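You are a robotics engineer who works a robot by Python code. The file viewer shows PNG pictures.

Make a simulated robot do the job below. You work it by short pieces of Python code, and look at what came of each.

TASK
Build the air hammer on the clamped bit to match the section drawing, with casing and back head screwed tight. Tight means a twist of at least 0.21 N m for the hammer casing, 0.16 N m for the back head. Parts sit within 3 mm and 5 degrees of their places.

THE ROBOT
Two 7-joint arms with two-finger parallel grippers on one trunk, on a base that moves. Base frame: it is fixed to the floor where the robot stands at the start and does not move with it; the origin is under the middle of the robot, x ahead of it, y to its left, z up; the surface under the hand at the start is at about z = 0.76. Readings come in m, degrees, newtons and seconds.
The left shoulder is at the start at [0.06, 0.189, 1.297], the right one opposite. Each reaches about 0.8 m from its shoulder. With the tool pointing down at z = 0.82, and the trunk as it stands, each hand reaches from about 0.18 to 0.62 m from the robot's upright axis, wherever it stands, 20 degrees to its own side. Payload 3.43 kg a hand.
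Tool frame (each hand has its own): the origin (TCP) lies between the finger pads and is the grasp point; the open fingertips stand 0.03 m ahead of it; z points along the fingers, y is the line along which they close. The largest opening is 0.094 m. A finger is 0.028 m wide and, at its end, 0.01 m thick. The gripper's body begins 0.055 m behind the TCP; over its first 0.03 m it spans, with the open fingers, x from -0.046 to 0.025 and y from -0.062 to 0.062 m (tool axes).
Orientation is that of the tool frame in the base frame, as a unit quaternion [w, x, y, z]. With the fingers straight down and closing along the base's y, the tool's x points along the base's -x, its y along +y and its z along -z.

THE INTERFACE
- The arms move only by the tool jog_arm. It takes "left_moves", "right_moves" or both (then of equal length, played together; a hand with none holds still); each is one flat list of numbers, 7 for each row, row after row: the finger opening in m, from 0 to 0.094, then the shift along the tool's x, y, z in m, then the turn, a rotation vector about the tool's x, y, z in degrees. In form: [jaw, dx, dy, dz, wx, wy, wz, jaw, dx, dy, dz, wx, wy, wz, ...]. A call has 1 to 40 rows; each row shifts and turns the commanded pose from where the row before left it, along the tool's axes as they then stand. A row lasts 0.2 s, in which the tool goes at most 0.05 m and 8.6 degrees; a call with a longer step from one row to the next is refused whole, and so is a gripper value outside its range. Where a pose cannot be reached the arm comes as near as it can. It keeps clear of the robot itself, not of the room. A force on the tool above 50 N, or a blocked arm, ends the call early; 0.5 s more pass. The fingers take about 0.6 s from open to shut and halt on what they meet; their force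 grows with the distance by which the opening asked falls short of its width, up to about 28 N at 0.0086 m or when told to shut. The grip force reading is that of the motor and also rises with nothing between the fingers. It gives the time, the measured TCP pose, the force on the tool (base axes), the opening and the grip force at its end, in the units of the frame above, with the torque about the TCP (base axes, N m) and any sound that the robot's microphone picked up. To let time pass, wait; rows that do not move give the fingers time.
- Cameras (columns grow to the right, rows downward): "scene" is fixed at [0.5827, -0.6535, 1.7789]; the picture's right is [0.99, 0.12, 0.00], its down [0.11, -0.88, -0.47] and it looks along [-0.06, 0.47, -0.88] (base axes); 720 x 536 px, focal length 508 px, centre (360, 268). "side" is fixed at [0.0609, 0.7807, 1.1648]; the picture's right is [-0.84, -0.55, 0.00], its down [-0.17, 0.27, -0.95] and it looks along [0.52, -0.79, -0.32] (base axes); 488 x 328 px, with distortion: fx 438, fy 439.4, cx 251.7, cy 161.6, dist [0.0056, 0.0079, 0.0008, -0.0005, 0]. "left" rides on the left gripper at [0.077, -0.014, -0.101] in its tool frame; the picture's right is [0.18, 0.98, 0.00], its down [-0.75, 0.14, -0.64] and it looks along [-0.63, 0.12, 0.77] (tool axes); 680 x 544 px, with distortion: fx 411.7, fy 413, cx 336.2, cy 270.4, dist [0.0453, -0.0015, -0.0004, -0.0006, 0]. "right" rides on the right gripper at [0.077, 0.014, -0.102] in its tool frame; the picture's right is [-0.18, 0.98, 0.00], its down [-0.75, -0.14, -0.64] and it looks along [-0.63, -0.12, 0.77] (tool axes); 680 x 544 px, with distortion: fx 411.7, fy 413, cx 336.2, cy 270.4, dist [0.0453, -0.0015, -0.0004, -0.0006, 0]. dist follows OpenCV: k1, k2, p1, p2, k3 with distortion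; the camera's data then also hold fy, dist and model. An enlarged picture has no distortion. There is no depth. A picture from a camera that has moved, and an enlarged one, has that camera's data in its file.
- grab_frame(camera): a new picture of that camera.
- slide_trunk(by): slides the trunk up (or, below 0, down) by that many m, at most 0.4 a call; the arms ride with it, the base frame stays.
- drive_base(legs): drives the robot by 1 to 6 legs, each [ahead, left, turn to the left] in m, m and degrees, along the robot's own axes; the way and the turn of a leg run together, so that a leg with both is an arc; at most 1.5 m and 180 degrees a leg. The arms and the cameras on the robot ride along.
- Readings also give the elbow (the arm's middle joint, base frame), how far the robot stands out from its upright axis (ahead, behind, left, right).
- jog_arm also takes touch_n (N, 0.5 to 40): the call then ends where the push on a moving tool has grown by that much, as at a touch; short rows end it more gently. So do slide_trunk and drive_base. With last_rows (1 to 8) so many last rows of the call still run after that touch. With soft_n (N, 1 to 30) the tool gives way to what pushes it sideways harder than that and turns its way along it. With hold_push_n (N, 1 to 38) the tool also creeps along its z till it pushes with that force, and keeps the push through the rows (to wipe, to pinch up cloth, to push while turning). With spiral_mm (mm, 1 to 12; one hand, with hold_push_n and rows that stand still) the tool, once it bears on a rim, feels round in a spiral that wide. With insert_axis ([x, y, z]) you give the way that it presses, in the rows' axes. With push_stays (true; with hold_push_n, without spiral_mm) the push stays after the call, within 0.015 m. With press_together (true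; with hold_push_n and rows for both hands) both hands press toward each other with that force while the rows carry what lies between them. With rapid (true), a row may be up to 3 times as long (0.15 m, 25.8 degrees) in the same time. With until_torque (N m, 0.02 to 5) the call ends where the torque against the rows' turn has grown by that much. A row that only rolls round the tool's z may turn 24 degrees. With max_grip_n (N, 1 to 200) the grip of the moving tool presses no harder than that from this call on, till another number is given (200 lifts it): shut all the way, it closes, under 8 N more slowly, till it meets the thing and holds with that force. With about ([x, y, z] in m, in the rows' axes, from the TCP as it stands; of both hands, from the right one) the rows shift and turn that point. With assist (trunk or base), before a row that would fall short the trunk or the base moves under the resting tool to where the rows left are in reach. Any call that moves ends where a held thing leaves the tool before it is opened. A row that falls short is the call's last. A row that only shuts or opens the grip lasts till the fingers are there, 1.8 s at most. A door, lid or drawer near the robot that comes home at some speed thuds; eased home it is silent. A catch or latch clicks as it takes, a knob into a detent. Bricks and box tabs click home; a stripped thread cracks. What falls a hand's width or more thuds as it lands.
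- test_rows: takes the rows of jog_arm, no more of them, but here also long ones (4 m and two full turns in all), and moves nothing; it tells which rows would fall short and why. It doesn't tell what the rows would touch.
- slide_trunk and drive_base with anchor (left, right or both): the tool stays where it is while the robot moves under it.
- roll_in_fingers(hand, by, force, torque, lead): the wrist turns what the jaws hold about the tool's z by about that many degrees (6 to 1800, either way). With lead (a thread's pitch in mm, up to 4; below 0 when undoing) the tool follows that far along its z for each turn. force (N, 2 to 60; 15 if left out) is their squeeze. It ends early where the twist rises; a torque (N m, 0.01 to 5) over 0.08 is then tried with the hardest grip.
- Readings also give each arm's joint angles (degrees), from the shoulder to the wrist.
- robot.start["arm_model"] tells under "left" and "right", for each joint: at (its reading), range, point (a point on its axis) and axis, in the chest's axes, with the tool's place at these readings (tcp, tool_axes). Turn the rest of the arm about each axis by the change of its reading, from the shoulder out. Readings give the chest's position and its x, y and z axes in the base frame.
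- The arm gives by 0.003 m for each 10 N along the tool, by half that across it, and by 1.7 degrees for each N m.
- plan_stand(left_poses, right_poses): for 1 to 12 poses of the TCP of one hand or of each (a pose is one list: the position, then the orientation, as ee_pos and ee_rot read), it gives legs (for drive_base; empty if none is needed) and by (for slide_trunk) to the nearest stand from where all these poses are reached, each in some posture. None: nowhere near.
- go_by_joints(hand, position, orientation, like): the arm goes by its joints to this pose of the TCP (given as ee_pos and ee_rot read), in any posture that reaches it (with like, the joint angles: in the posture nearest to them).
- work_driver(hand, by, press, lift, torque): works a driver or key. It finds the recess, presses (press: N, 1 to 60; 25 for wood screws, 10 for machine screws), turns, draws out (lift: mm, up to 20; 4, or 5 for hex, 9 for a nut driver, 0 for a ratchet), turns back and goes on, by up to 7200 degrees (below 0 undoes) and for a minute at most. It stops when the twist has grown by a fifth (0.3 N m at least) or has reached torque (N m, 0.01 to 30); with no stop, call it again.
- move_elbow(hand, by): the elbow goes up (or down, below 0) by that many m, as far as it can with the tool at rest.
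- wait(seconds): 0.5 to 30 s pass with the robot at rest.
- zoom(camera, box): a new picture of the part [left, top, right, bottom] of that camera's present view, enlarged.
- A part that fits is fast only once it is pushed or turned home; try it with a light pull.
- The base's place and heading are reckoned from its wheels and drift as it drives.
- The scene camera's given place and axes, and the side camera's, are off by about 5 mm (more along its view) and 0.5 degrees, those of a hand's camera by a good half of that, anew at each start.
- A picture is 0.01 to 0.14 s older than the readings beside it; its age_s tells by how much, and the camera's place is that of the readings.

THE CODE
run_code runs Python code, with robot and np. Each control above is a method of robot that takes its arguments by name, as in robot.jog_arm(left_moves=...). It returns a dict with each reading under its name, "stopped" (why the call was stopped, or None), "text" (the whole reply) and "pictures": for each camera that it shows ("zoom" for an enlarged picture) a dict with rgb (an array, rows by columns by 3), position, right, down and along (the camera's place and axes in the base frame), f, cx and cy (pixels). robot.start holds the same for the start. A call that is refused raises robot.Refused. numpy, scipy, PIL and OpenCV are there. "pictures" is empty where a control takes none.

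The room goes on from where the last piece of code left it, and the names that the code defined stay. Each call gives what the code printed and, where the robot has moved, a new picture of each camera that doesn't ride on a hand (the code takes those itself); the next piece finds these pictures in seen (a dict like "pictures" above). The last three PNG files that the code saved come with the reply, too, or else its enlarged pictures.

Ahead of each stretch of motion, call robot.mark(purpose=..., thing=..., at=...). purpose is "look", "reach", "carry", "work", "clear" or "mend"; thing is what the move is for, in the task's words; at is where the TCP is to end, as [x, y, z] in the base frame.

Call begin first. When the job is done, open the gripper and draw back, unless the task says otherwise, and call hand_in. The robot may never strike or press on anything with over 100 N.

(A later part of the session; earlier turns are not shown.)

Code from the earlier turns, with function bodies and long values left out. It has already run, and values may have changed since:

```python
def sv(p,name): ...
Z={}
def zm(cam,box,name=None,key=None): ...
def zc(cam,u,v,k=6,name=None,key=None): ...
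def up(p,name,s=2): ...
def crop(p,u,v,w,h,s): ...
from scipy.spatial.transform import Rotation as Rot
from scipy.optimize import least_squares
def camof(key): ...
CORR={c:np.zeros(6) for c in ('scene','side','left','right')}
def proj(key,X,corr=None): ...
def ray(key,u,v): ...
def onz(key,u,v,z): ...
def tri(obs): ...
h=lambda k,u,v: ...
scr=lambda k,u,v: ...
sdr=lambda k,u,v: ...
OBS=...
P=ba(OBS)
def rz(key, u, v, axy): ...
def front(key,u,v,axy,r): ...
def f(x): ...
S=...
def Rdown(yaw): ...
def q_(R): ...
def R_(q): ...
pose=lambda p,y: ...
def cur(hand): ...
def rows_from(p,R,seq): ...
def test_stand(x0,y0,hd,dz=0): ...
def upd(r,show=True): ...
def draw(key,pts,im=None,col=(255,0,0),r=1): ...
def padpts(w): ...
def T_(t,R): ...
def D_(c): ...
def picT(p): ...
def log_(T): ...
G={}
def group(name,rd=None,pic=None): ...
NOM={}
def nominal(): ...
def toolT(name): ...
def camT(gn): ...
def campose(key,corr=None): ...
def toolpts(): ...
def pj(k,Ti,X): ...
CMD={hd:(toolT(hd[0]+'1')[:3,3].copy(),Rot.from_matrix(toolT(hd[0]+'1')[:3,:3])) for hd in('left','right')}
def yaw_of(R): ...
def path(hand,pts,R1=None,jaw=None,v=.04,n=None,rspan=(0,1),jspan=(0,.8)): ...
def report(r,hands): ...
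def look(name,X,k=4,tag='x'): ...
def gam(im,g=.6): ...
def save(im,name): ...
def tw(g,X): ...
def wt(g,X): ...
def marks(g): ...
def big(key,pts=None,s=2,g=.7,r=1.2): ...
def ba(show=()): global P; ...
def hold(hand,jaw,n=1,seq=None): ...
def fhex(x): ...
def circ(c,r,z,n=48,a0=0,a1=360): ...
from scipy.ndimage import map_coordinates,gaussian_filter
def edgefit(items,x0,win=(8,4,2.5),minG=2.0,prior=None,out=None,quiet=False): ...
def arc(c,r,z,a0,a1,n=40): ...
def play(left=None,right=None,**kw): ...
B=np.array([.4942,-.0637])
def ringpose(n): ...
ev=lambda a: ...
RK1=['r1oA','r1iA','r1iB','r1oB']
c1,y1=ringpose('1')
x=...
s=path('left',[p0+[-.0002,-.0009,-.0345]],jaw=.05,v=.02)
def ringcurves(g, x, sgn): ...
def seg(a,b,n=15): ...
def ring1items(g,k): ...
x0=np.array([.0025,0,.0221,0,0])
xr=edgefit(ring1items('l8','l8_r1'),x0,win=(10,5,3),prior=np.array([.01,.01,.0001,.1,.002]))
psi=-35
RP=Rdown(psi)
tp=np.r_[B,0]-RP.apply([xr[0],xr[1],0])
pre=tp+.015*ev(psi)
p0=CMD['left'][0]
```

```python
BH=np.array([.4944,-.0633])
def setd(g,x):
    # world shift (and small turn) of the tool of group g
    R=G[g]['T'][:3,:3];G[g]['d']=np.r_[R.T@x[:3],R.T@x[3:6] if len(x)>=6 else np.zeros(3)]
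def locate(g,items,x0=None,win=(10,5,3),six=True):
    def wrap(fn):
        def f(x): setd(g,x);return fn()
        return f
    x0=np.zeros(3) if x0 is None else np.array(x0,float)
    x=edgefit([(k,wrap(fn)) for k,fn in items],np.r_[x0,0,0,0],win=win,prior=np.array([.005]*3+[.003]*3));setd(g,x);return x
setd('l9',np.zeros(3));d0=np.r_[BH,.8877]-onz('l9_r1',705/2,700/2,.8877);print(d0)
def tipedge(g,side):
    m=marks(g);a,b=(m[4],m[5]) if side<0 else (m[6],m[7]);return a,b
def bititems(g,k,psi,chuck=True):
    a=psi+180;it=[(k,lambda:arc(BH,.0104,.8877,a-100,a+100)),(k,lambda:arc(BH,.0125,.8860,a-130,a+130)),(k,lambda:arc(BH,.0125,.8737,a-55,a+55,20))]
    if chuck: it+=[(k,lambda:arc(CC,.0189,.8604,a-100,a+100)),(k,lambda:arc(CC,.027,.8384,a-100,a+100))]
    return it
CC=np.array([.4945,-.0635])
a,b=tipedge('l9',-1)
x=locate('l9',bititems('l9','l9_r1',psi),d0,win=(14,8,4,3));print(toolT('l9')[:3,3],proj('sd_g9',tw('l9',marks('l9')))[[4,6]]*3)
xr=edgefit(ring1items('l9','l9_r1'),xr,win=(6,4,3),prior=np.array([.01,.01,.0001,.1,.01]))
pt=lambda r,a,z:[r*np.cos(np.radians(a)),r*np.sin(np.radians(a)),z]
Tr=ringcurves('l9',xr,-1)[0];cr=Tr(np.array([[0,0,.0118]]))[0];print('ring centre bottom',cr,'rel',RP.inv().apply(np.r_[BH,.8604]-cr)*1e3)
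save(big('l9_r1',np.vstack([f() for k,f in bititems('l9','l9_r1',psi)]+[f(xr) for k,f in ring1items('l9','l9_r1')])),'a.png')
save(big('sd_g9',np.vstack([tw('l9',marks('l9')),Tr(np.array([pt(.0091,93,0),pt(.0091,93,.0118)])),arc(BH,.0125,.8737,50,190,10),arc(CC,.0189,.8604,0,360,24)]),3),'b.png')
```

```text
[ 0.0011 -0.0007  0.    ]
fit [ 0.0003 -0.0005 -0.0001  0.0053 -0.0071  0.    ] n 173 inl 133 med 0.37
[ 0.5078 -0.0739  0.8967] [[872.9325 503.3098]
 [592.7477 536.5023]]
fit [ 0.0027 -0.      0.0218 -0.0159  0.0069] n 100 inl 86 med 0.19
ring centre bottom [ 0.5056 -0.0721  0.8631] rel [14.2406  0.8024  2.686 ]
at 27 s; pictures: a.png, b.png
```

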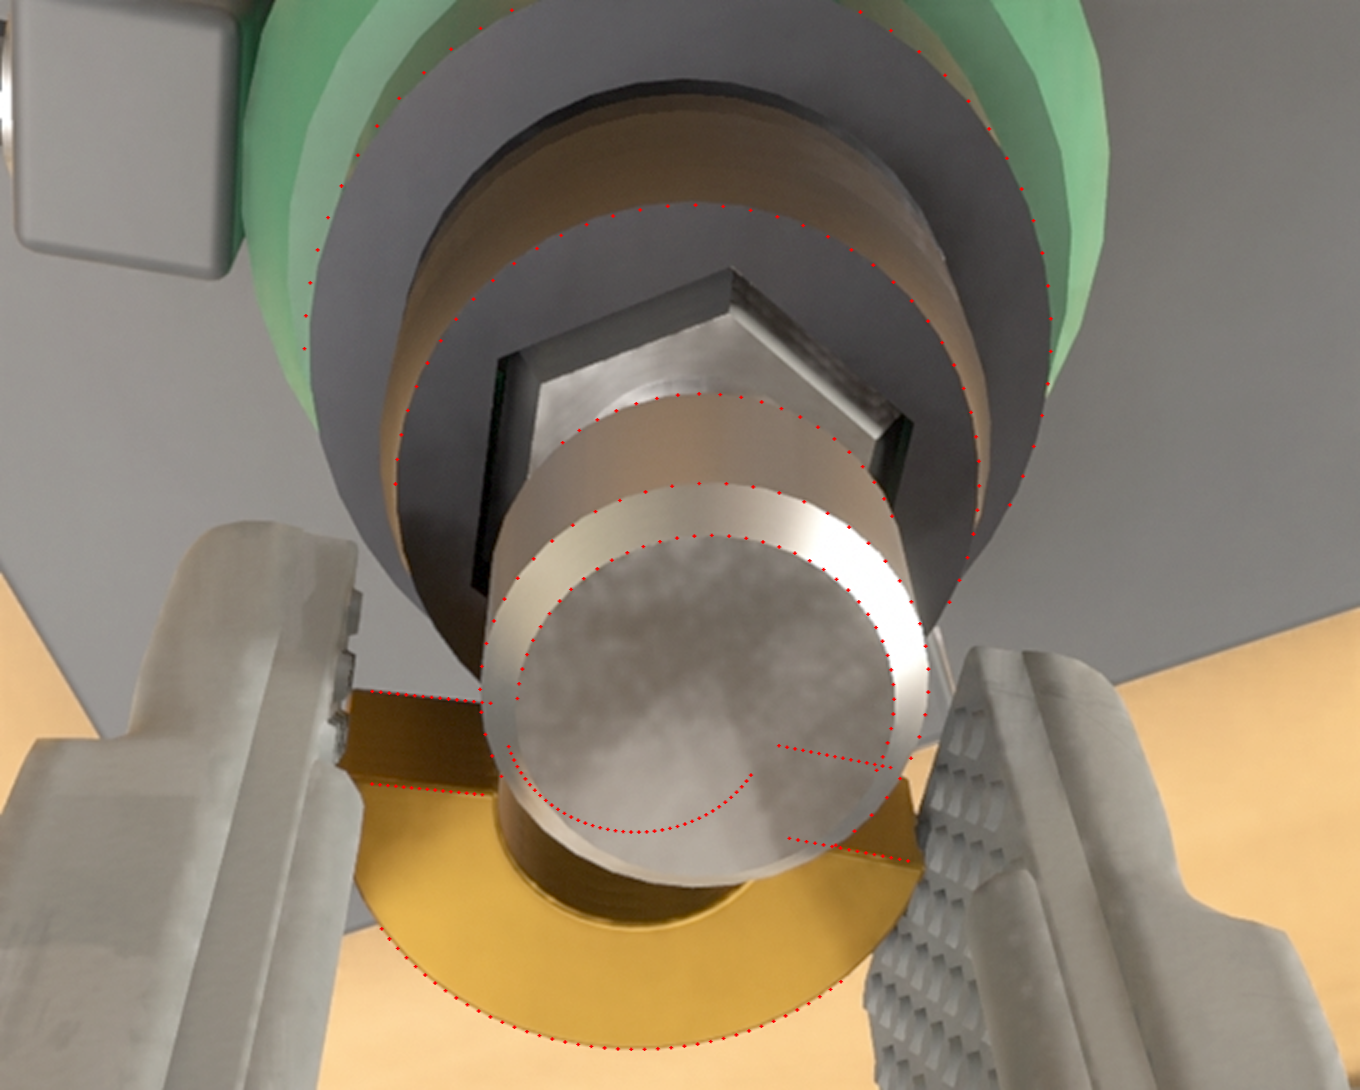

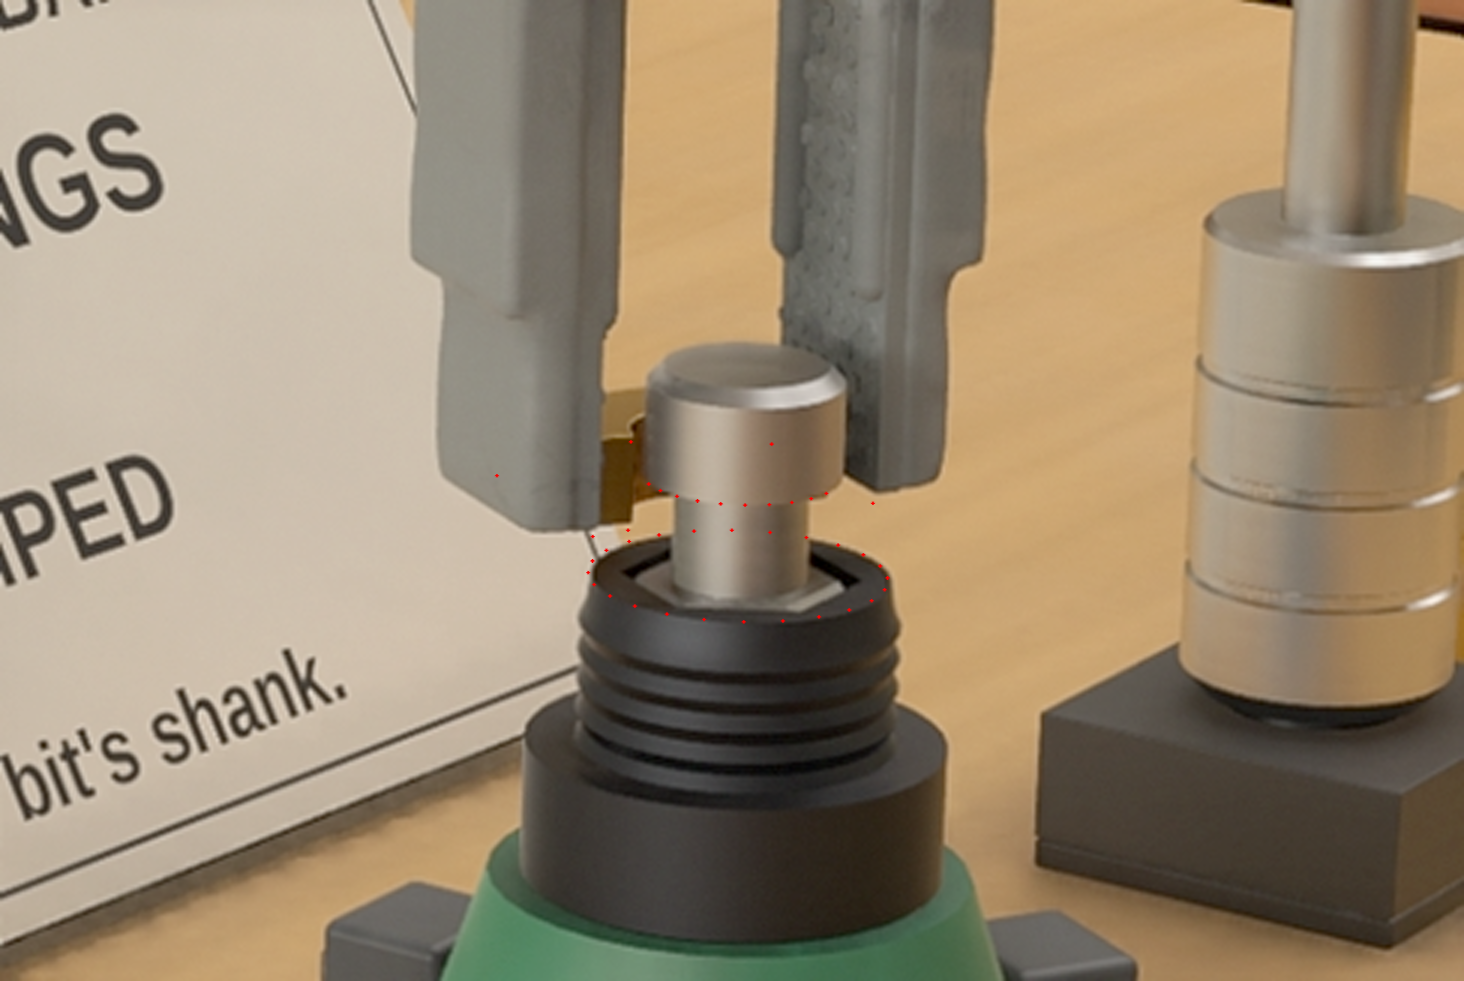

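```python
def check1(g,d0):
    global xr
    look(g,[*B,.864],2.6,'r1');k=g+'_r1';ks='sd_'+g;look('sd',[*B,.87],6,g)
    xr=edgefit([ring1items(g,k)[i] for i in(0,2,4,5)],xr,win=(6,4,3),prior=np.array([.01,.01,.00003,.1,.003]))
    Tr=lambda X:ringcurves(g,xr,-1)[0](X)
    it=bititems(g,k,psi,False)+[(k,lambda:arc(CC,.0189,.8604,psi+100,psi+260))]
    x=locate(g,it,d0,win=(16,10,5,3))
    def tip(side):
        a,b=tipedge(g,side);return tw(g,seg(a+[0,side*.001,-.0002],a+[0,side*.005,-.0002],12))
    x=locate(g,it+[(ks,lambda:tip(-1)),(ks,lambda:tip(1))]*3,x[:3],win=(6,4,3))
    cr=Tr(np.array([[0,0,.0118]]))[0];rel=RP.inv().apply(np.r_[BH,.8604]-cr);print('tool',toolT(g)[:3,3],'to go (tool axes, mm)',rel*1e3)
    save(big(k,np.vstack([f() for _,f in it]+[f(xr) for _,f in ring1items(g,k)])),'a.png')
    save(big(ks,np.vstack([tw(g,marks(g)),Tr(np.array([pt(r,a,z) for r in(.0091,.0194) for a in(93,-93) for z in(0,.0118)]))]),3),'b.png')
    return rel,x
p0=CMD['left'][0]
r=play(left=path('left',[p0+RP.apply([.0025,.0006,.003])],n=3))
rel,x=check1('l10',[0,-.0003,.001])
```

```text
left pos [ 0.5062 -0.0707  0.8939] cmd [ 0.5069 -0.0718  0.895 ] yaw -34.91 z [-0.0044 -0.0007 -1.    ] F [0.0, 0.4, -0.6] T [0.01, -0.01, -0.01] w 0.0378 g 16.8 q [-22.0, 40.0, 54.2, 85.2, 19.3, 0.6, -7.4]
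t 28.2 stopped None chest [0.1716, -0.0012, 1.2948] ["left joints allow a turn about the tool's z of: [340.0, -320.0]"]
fit [0.0025 0.     0.0218 0.0006 0.0227] n 67 inl 61 med 0.19
fit [ 0.0002 -0.0004 -0.0003  0.0044 -0.0137 -0.    ] n 144 inl 136 med 0.25
fit [-0.0001  0.0001  0.0009  0.0006 -0.0192  0.0237] n 216 inl 190 med 0.26
tool [ 0.5067 -0.0709  0.8947] to go (tool axes, mm) [12.1335 -1.0768  0.6316]
at 28 s; pictures: scene, side, a.png, b.png
```

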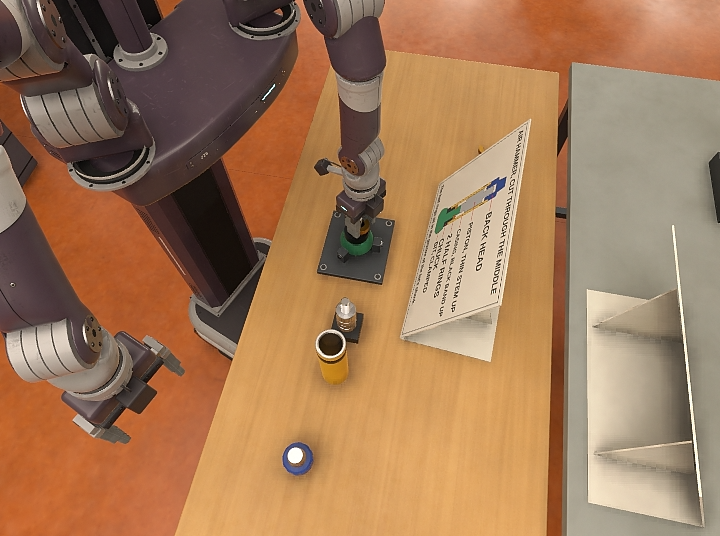

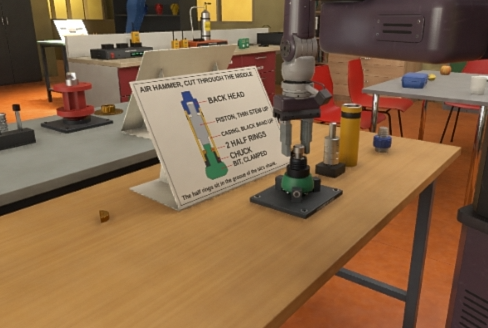

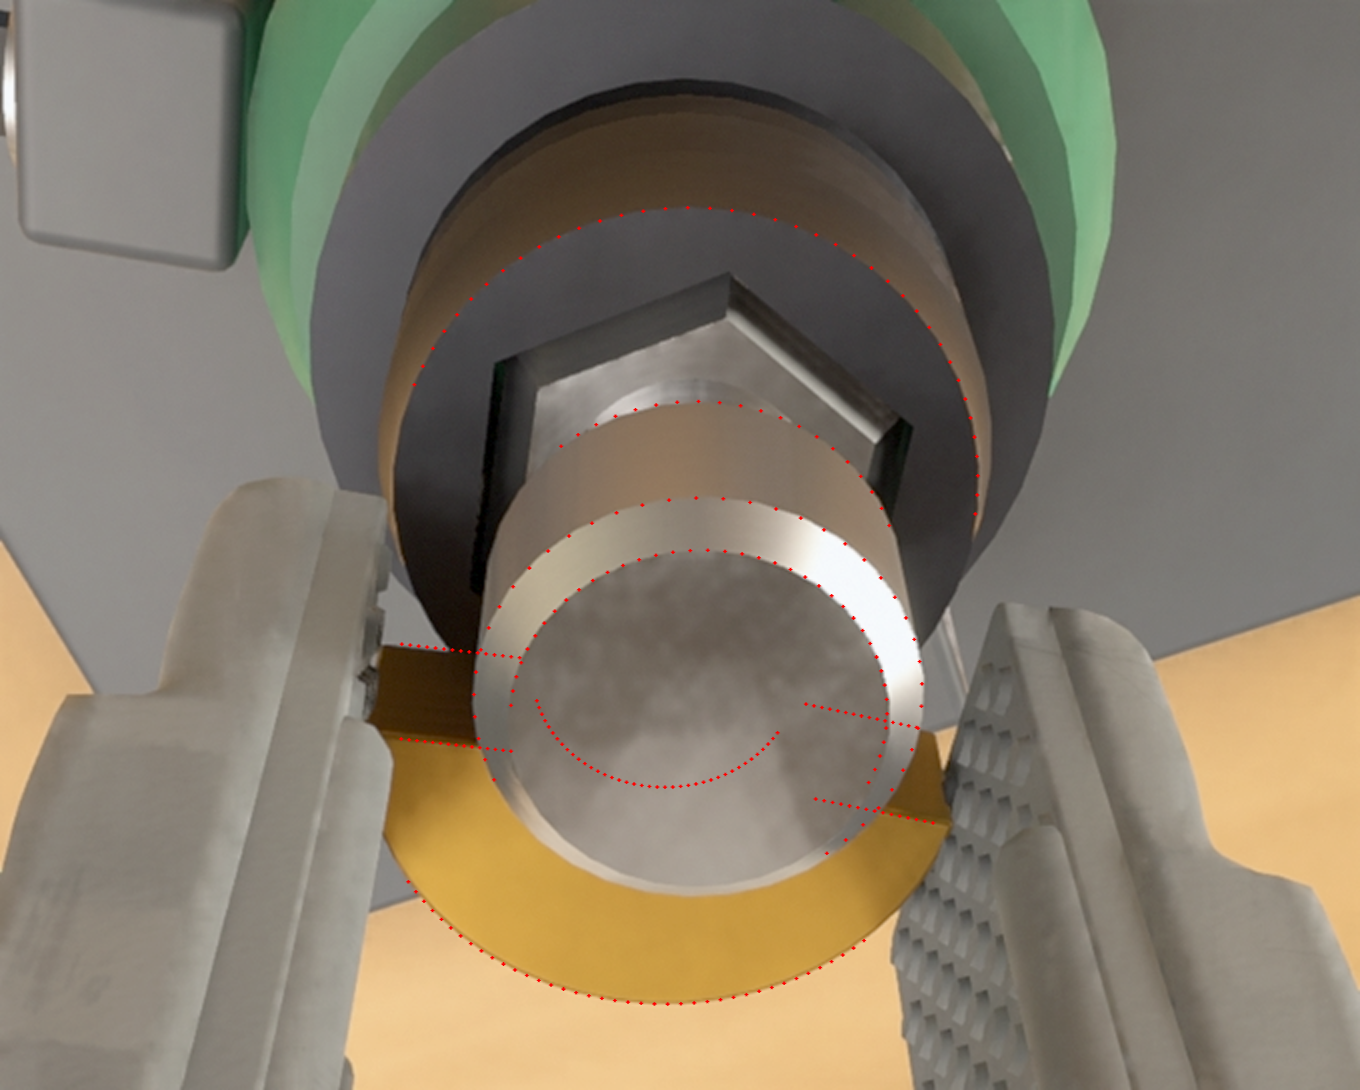

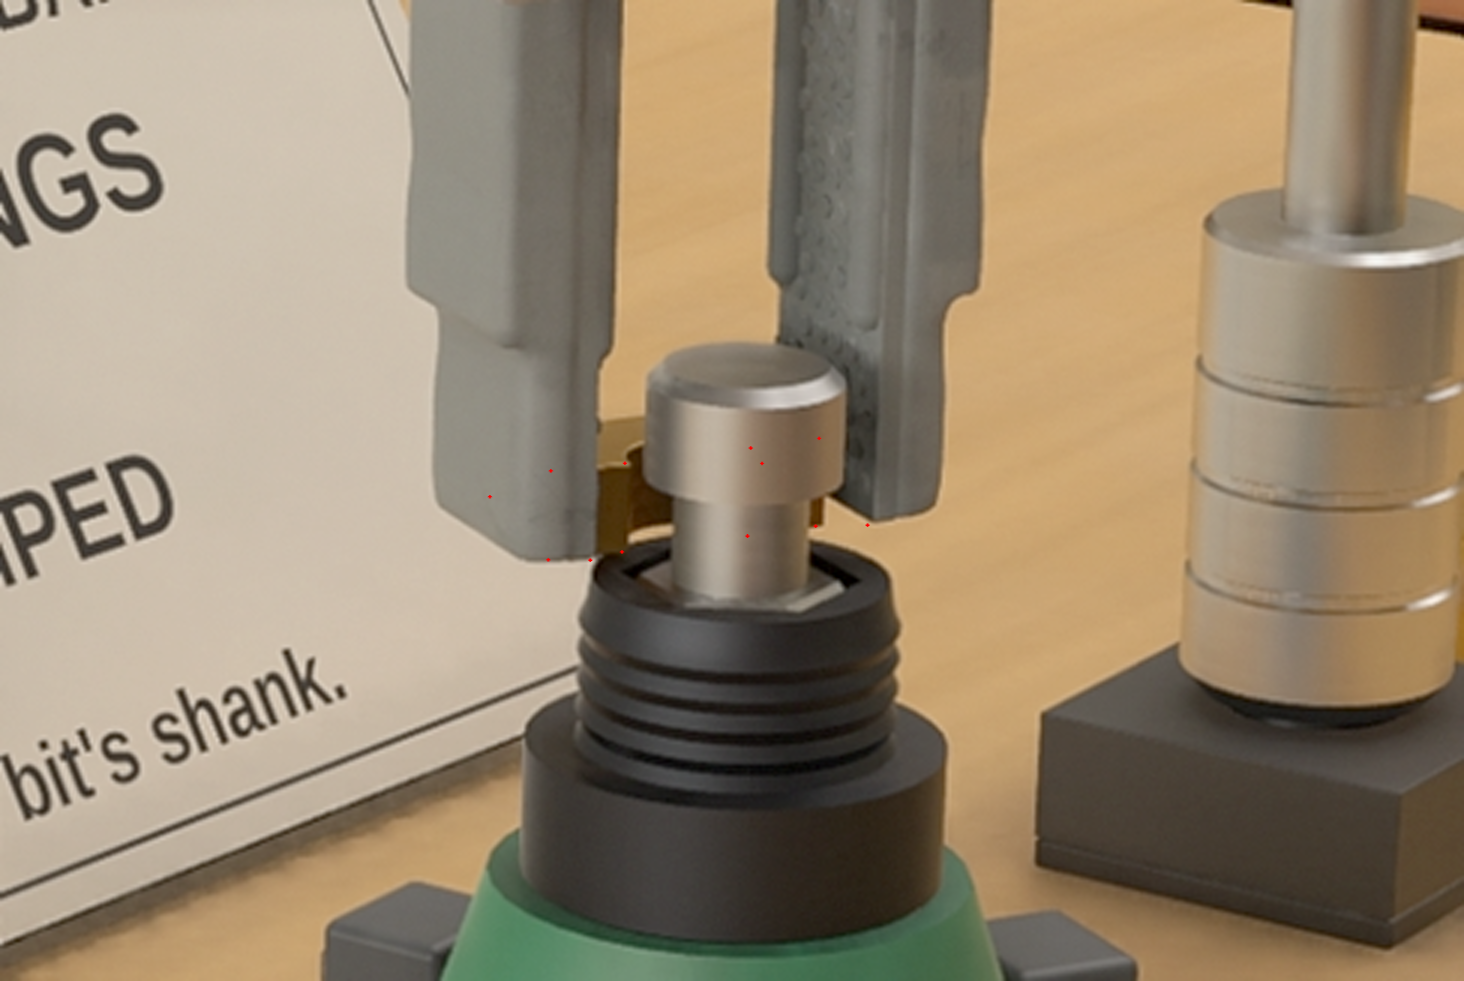

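```python
import inspect
def edgefit(items,x0,win=(8,4,2.5),minG=2.0,prior=None,xp=None,quiet=False):
    x=np.array(x0,float);xp=np.array(x0 if xp is None else xp,float);ims={k:gaussian_filter(gam(Z[k]['rgb'],.7).astype(float),(1,1,0)) for k,_ in items}
    for w in win:
        data=[]
        for k,fn in items:
            q=proj(k,fn(x));tg=np.gradient(q,axis=0);nr=np.c_[tg[:,1],-tg[:,0]];nr/=np.linalg.norm(nr,axis=1)[:,None]
            ss=np.arange(-w-1,w+1.01,.25);pp=q[:,None,:]+ss[None,:,None]*nr[:,None,:]-.5
            pr=np.stack([map_coordinates(ims[k][...,c],[pp[...,1],pp[...,0]],order=2,mode='nearest') for c in range(3)],-1)
            g=np.linalg.norm(np.gradient(pr,.25,axis=1),axis=2);g[:,:3]=0;g[:,-3:]=0;i=g.argmax(1)
            H,W=ims[k].shape[:2];ok=(g.max(1)>minG)&(i>3)&(i<len(ss)-4)&(q[:,0]>w)&(q[:,0]<W-w)&(q[:,1]>w)&(q[:,1]<H-w)
            data.append((k,fn,q+ss[i][:,None]*nr,nr,ok))
        raw=lambda x:np.concatenate([(((proj(k,fn(x))-e)*nr).sum(1))[ok] for k,fn,e,nr,ok in data])
        def res(x):
            r=raw(x);r=np.sign(r)*.7*np.sqrt(np.log1p((r/.7)**2))
            return r if prior is None else np.r_[r,(x-xp)/prior]
        x=least_squares(res,x,x_scale=1e-3).x
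    r=raw(x)
    if not quiet: print('fit',x,'n',len(r),'inl',int((abs(r)<1).sum()),'med %.2f'%np.median(abs(r)))
    return x
def locate(g,items,x0=None,win=(10,5,3)):
    def wrap(fn):
        def f(x): setd(g,x);return fn()
        return f
    x0=np.zeros(3) if x0 is None else np.array(x0,float)
    x=edgefit([(k,wrap(fn)) for k,fn in items],np.r_[x0,0,0,0],win=win,prior=np.array([.002]*3+[.001]*3),xp=np.zeros(6));setd(g,x);return x
p0=CMD['left'][0]
r=play(left=[(p0+RP.apply([d,-.0005,0]),RP,0) for d in(.003,.006,.008,.010,.0118)],touch_n=4)
rel,x=check1('l11',[0,-.0003,.0005])
```

```text
left pos [ 0.4974 -0.0655  0.895 ] cmd [ 0.4969 -0.0655  0.895 ] yaw -34.91 z [-0.0044 -0.0007 -1.    ] F [-0.2, 0.3, -1.5] T [0.02, 0.02, -0.02] w 0.0378 g 16.3 q [-22.6, 35.9, 60.7, 82.9, 20.0, 0.5, -7.5]
t 29.5 stopped None chest [0.1716, -0.0012, 1.2948] ["left joints allow a turn about the tool's z of: [340.0, -320.0]"]
fit [0.0024 0.0003 0.0218 0.0009 0.0229] n 50 inl 39 med 0.39
fit [ 0.0007 -0.0004 -0.0017  0.0004 -0.0012  0.    ] n 138 inl 104 med 0.50
fit [-0.0002 -0.0001  0.0003 -0.0006 -0.0009  0.0002] n 207 inl 154 med 0.51
tool [ 0.4969 -0.0651  0.8953] to go (tool axes, mm) [ 0.3257 -0.1597  1.3188]
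at 30 s; pictures: scene, side, a.png, b.png
```

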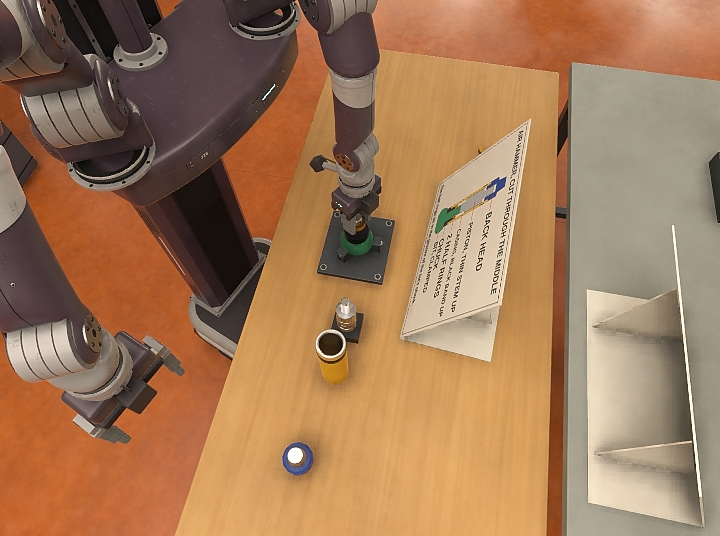

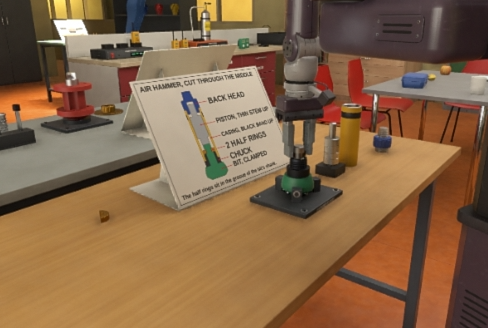

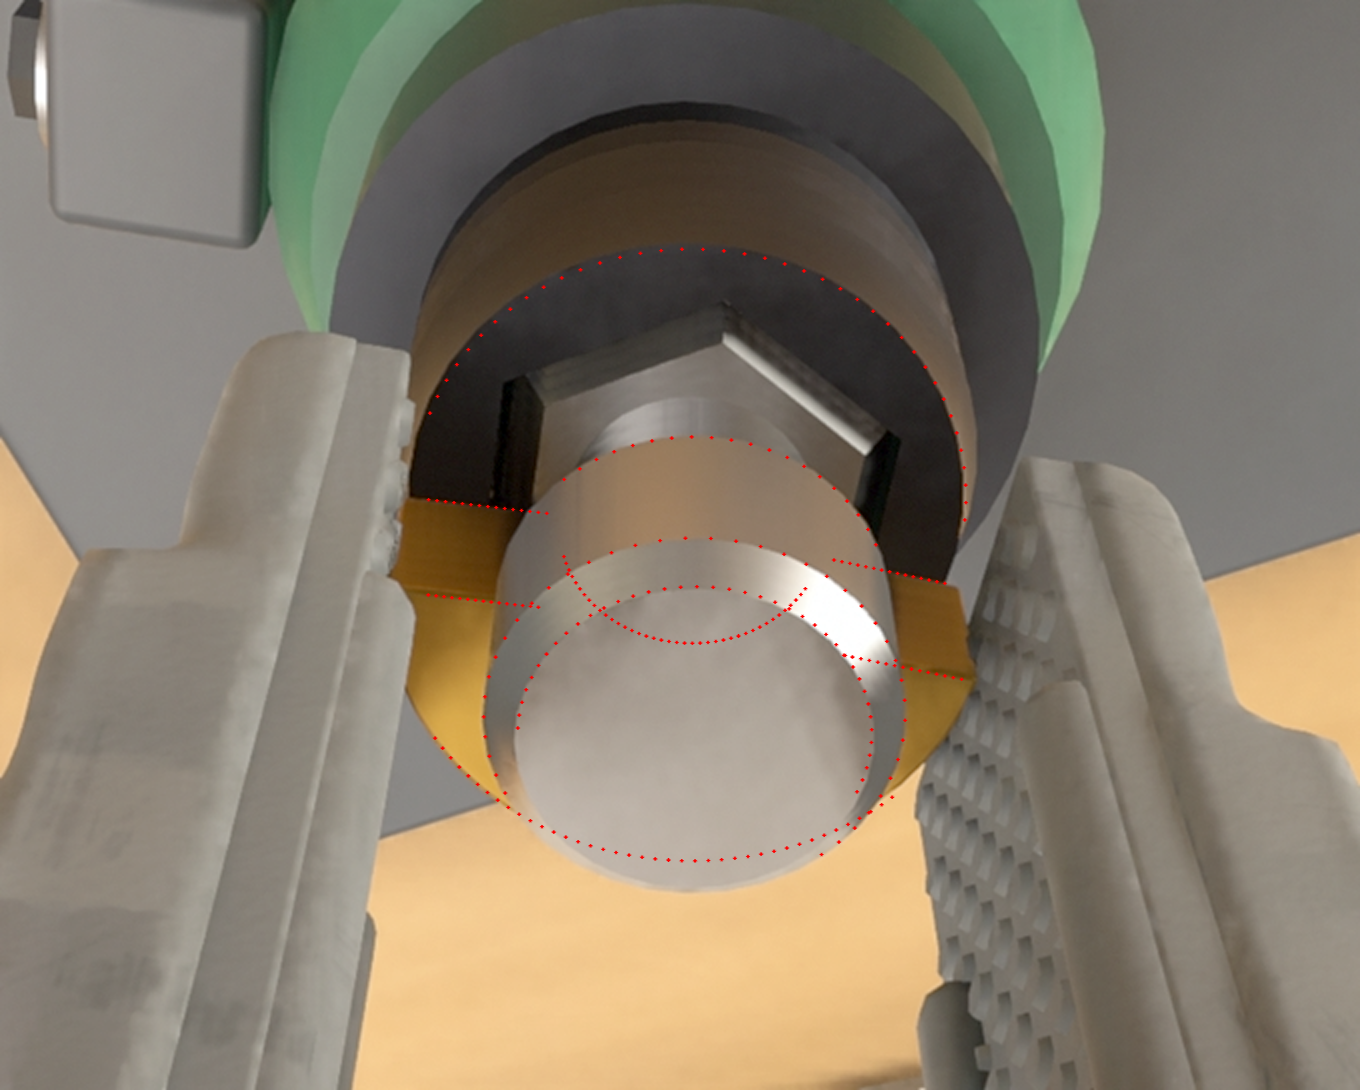

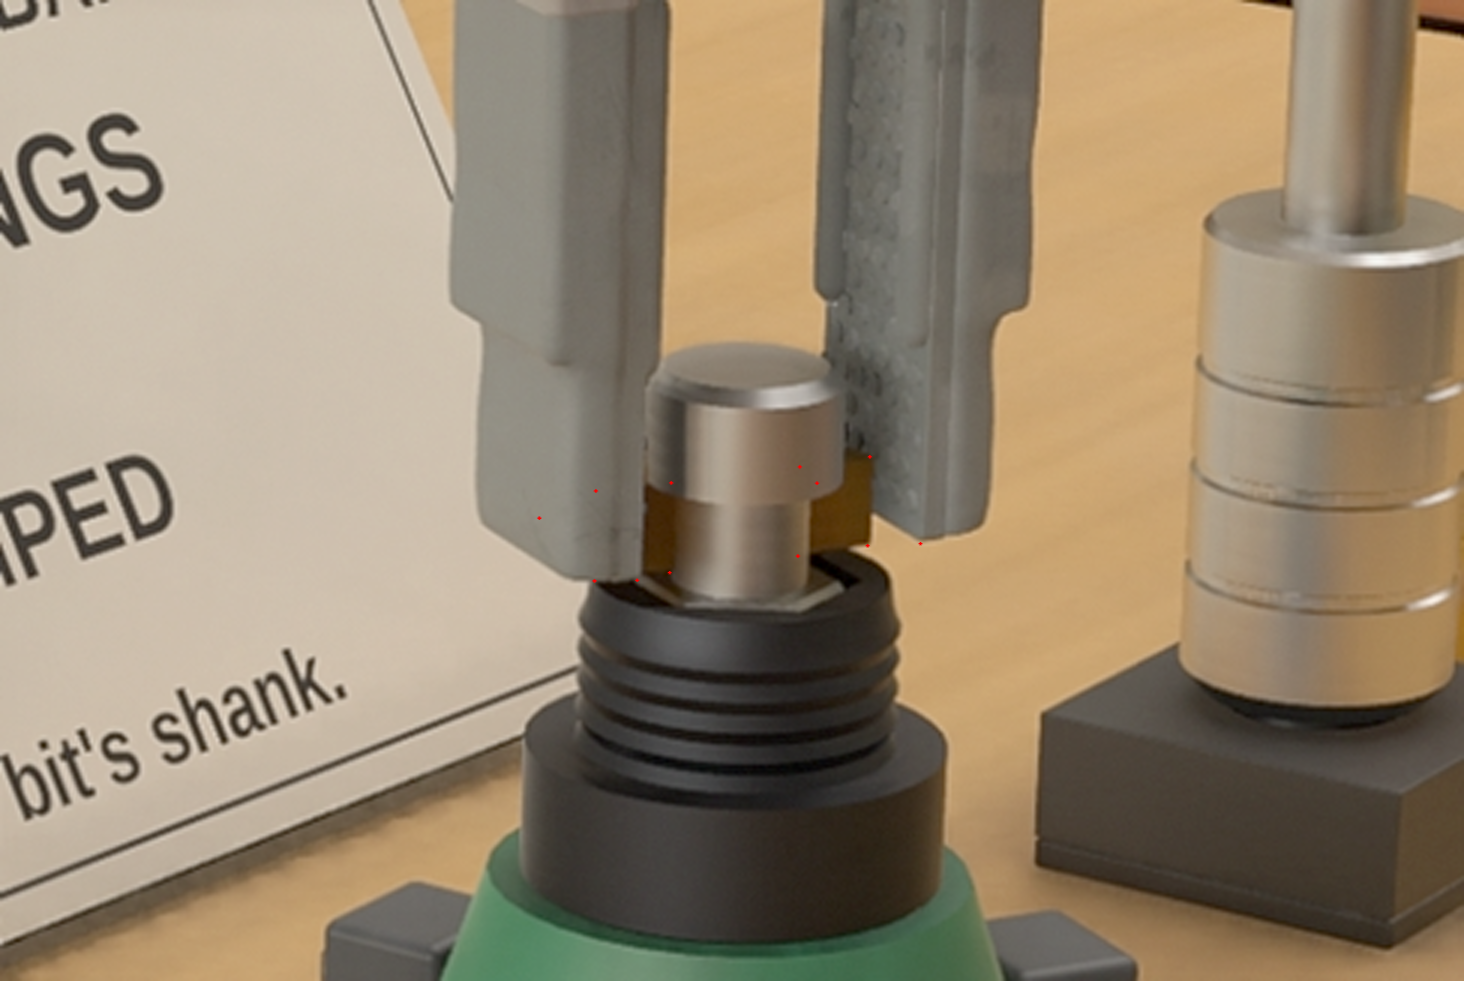

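```python
a=zc('scene',525,128,6,None,'sc_TL');b=zc('side',135,88,6,None,'sd_TL');c=zc('scene',443,186,6,None,'sc_BL');d=zc('side',160,198,5,None,'sd_BL')
pad=lambda im:np.pad(im,((0,536-im.shape[0]),(0,0),(0,0)))
save(np.vstack([np.hstack([a['rgb'],pad(b['rgb'])]),np.hstack([c['rgb'],pad(d['rgb'])])]),'a.png')
cpos=camT('l11')[:3,3]
a=look('sc',cpos,6,'cam');b=look('sd',cpos,6,'cam')
grid=tw('l11',np.array([[x,-.014,z] for x in(.07,.08,.09,.1,.11,.12) for z in(-.09,-.11,-.13)]))
save(np.hstack([draw('sc_cam',grid,gam(a['rgb'])),pad(draw('sd_cam',grid,gam(b['rgb'])))]),'b.png')
print(ringpose('2'))
```

```text
(array([0.7863, 0.2614, 0.7718]), np.float64(54.987815613225195))
at 30 s; pictures: a.png, b.png
```

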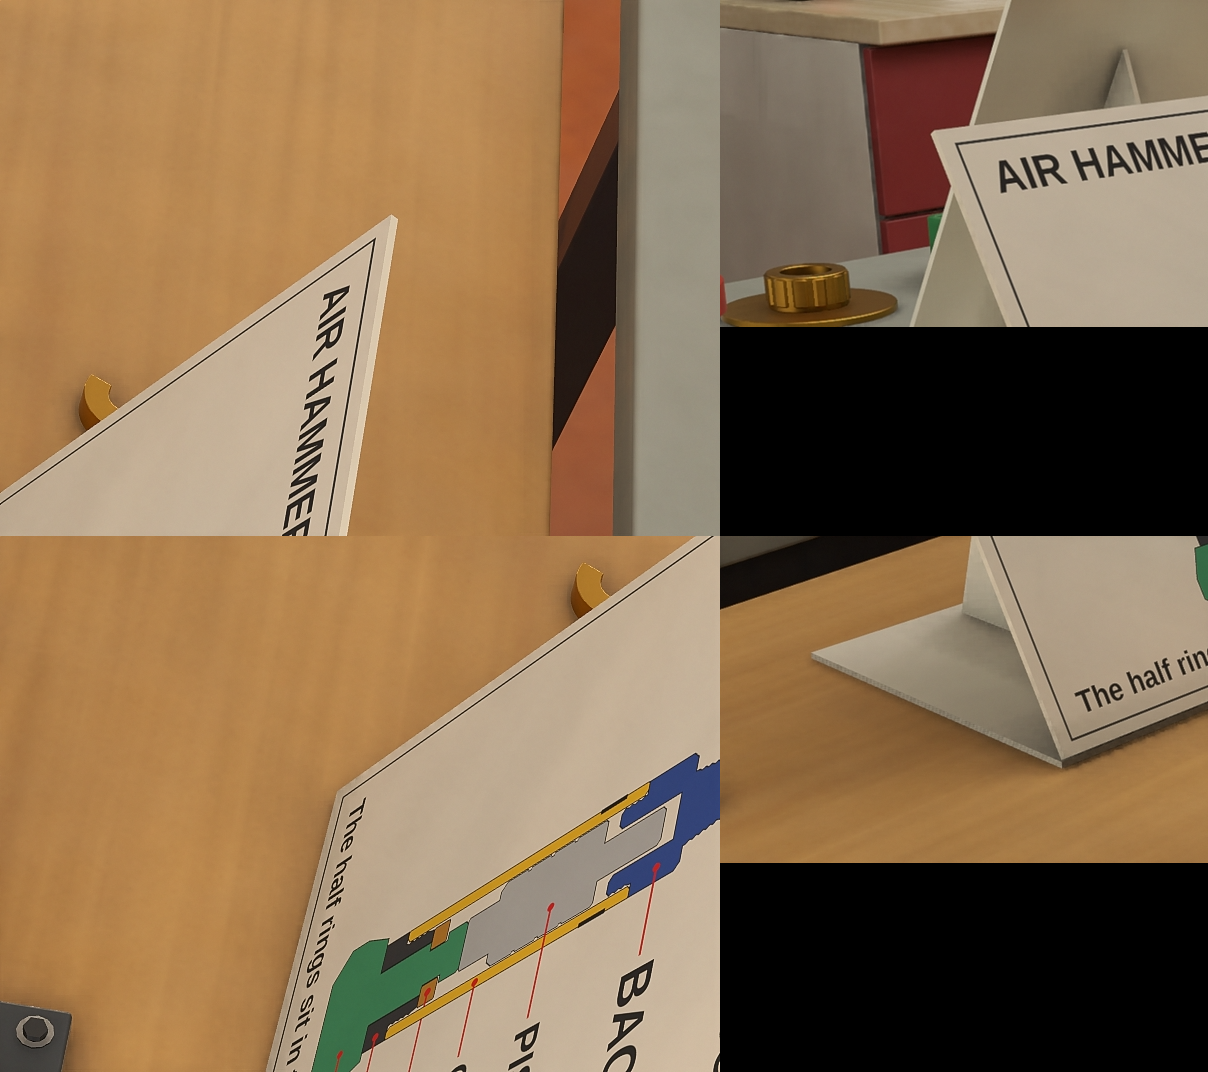

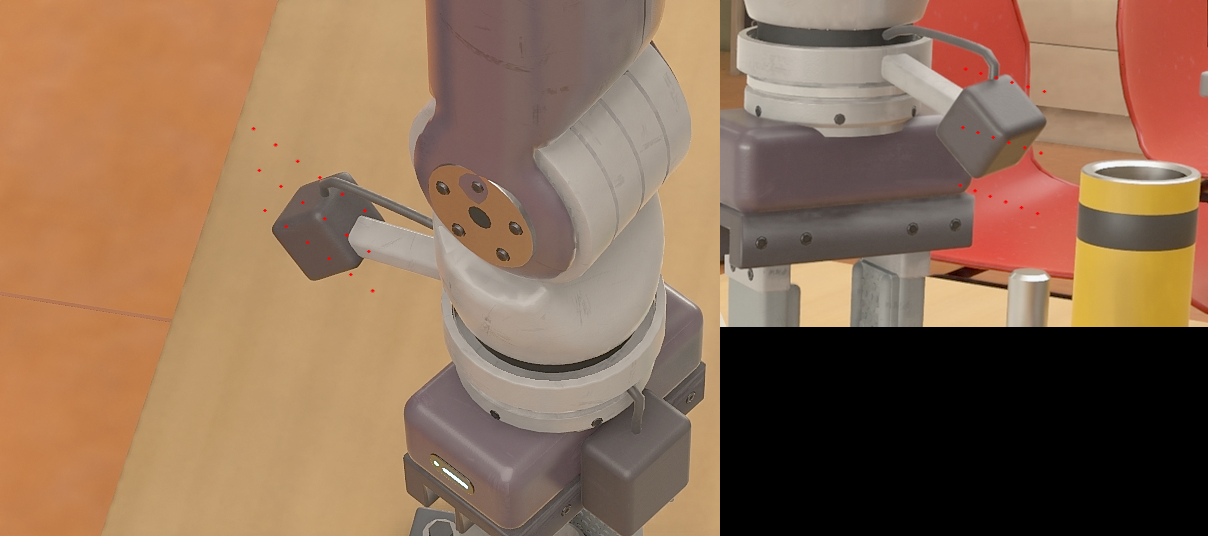

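```python
TL=tri([('sc_TL',391,215),('sd_TL',940-720,130)]);BL=tri([('sc_BL',336,792-536),('sd_BL',1066-720,760-536)]);print(TL,BL,onz('sd_BL',812-720,657-536,.762))
Mc=NOM['left']@D_(CORR['left'])
box=np.array([[x,y,z] for x in(-.016,.016) for y in(-.016,.016) for z in(-.033,-.003)])@Mc[:3,:3].T+Mc[:3,3];print(box)
save(np.hstack([draw('sc_cam',tw('l11',box),gam(Z['sc_cam']['rgb'])),pad(draw('sd_cam',tw('l11',box),gam(Z['sd_cam']['rgb'])))]),'b.png')
c2,y2=ringpose('2');g2=c2-.012*ev(y2)
exs=(S['TR']-S['TL']);SG=np.array([BL+(TL-BL)*a+exs*b for a in np.linspace(0,1,80) for b in np.linspace(0,1,100)])
from scipy.spatial import cKDTree
kd=cKDTree(SG);body=np.vstack([box,[[x,y,z] for x in(-.046,.025) for y in(-.062,.062) for z in(-.055,-.12)],[[x,y,.03] for x in(-.014,.014) for y in(-.04,.04)]])
p0=CMD['left'][0]
s=path('left',[[p0[0],p0[1],.94],[p0[0]+.02,p0[1]+.06,.97],[.6,.27,.93],[g2[0],g2[1]+.01,.87],[g2[0],g2[1],.825]],Rdown(y2),.056,rspan=(.1,.9),v=.045)
print([round(kd.query(p+R.apply(body))[0].min(),3) for p,R,j in s])
print(kd.query(np.r_[g2[:2],.793]+Rdown(y2).apply(body))[0].min())
print(robot.test_rows(left_moves=rows_from(*CMD['left'],s+[(np.r_[g2[:2],.792],Rdown(y2),.05)]))['text'])
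```

```text
[0.8204 0.1194 1.0263] [0.673  0.1417 0.7649] [0.8621 0.1158 0.762 ]
[[ 0.1036 -0.0362 -0.1124]
 [ 0.0846 -0.0327 -0.0894]
 [ 0.0795 -0.0319 -0.133 ]
 [ 0.0605 -0.0283 -0.11  ]
 [ 0.1094 -0.0047 -0.1125]
 [ 0.0904 -0.0012 -0.0895]
 [ 0.0853 -0.0004 -0.1331]
 [ 0.0663  0.0031 -0.1101]]
[np.float64(0.154), np.float64(0.168), np.float64(0.174), np.float64(0.174), np.float64(0.172), np.float64(0.165), np.float64(0.153), np.float64(0.138), np.float64(0.123), np.float64(0.114), np.float64(0.107), np.float64(0.093), np.float64(0.077), np.float64(0.054), np.float64(0.033), np.float64(0.026)]
0.016250465535127025
every row is in reach
at 30 s; pictures: scene, side, b.png
```

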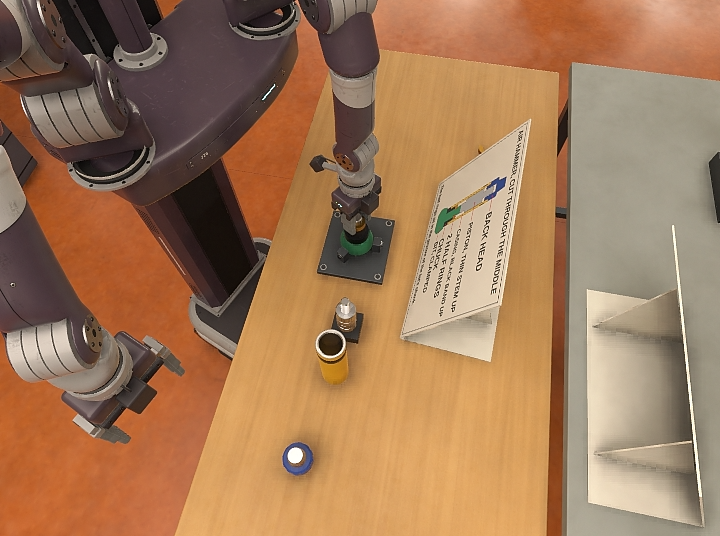

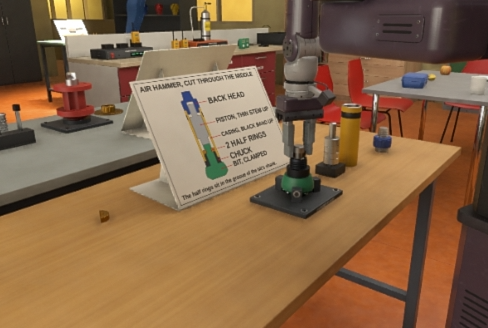

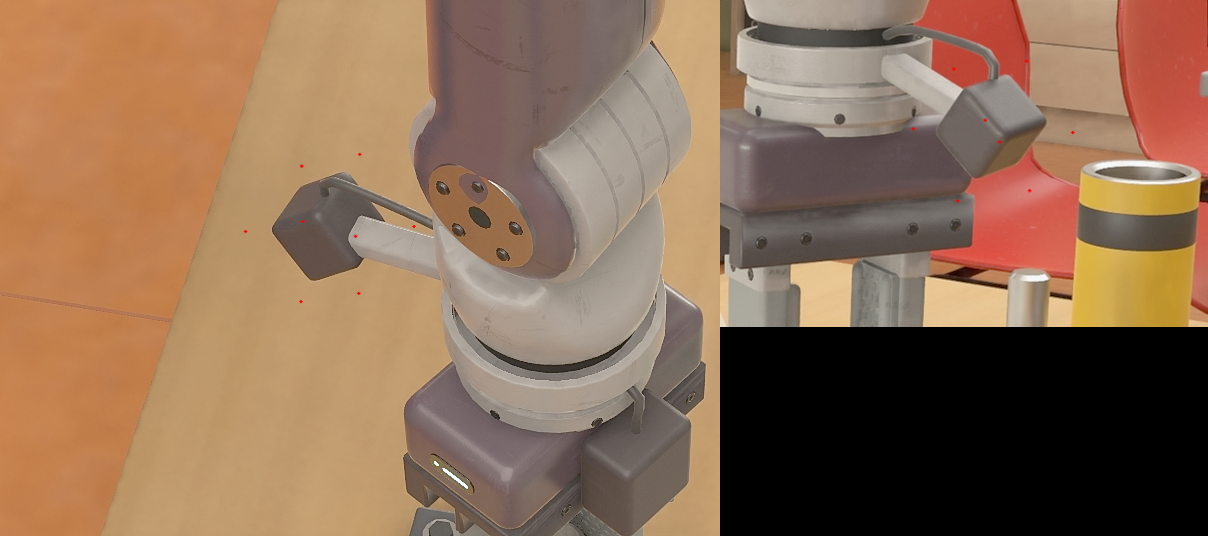

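```python
p0=CMD['left'][0]+[0,0,-.001]
r=play(left=[(p0,RP,0),(p0,RP,0),(p0,RP,.052)])
robot.mark(purpose='reach',thing='half ring',at=[float(g2[0]),float(g2[1]),0.792])
s=path('left',[[p0[0],p0[1],.925],[p0[0],p0[1],.955],[p0[0]+.03,p0[1]+.08,.96],[.6,.27,.93],[g2[0],g2[1]+.01,.87],[g2[0],g2[1],.82]],Rdown(y2),.054,rspan=(.12,.9),v=.045)
r=play(left=s)
RK2=['r2oA','r2iA','r2iB','r2oB']
look('l12',c2-.006*ev(y2),3.5,'r2');save(big('l12_r2',np.array([P[k] for k in RK2])),'a.png');print(proj('l12_r2',np.array([P[k] for k in RK2]))*2)
a=look('sd',[*B,.865],6,'g12');b=look('sc',[*B,.865],6,'g12')
save(np.hstack([gam(crop(a,244,164,160,160,4)),gam(crop(b,360,268,160,160,4))]),'b.png')
```

```text
left pos [ 0.4984 -0.0645  0.8949] cmd [ 0.4969 -0.0655  0.894 ] yaw -34.91 z [-0.0044 -0.0007 -1.    ] F [-0.3, -0.2, 0.2] T [-0.02, -0.01, 0.0] w 0.052 g 0.1 q [-22.6, 36.5, 59.9, 83.2, 19.9, 0.5, -7.4]
t 30.4 stopped None chest [0.1715, -0.0012, 1.2948] ["left joints allow a turn about the tool's z of: [340.0, -320.0]"]
left pos [0.7777 0.2508 0.8178] cmd [0.7794 0.2516 0.82  ] yaw 54.92 z [-0.0053 -0.0028 -1.    ] F [-0.3, 0.7, 0.1] T [0.0, 0.0, -0.02] w 0.052 g 0.0 q [37.6, 96.2, -2.7, 55.1, 0.2, 31.6, 42.0]
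t 34.6 stopped None chest [0.1723, 0.0001, 1.2969] ["left joints allow a turn about the tool's z of: [210.0, -130.0]"]
[[987.0776 683.9239]
 [817.4463 667.9297]
 [506.3901 619.3278]
 [332.9645 585.6751]]
at 35 s; pictures: scene, side, a.png, b.png
```

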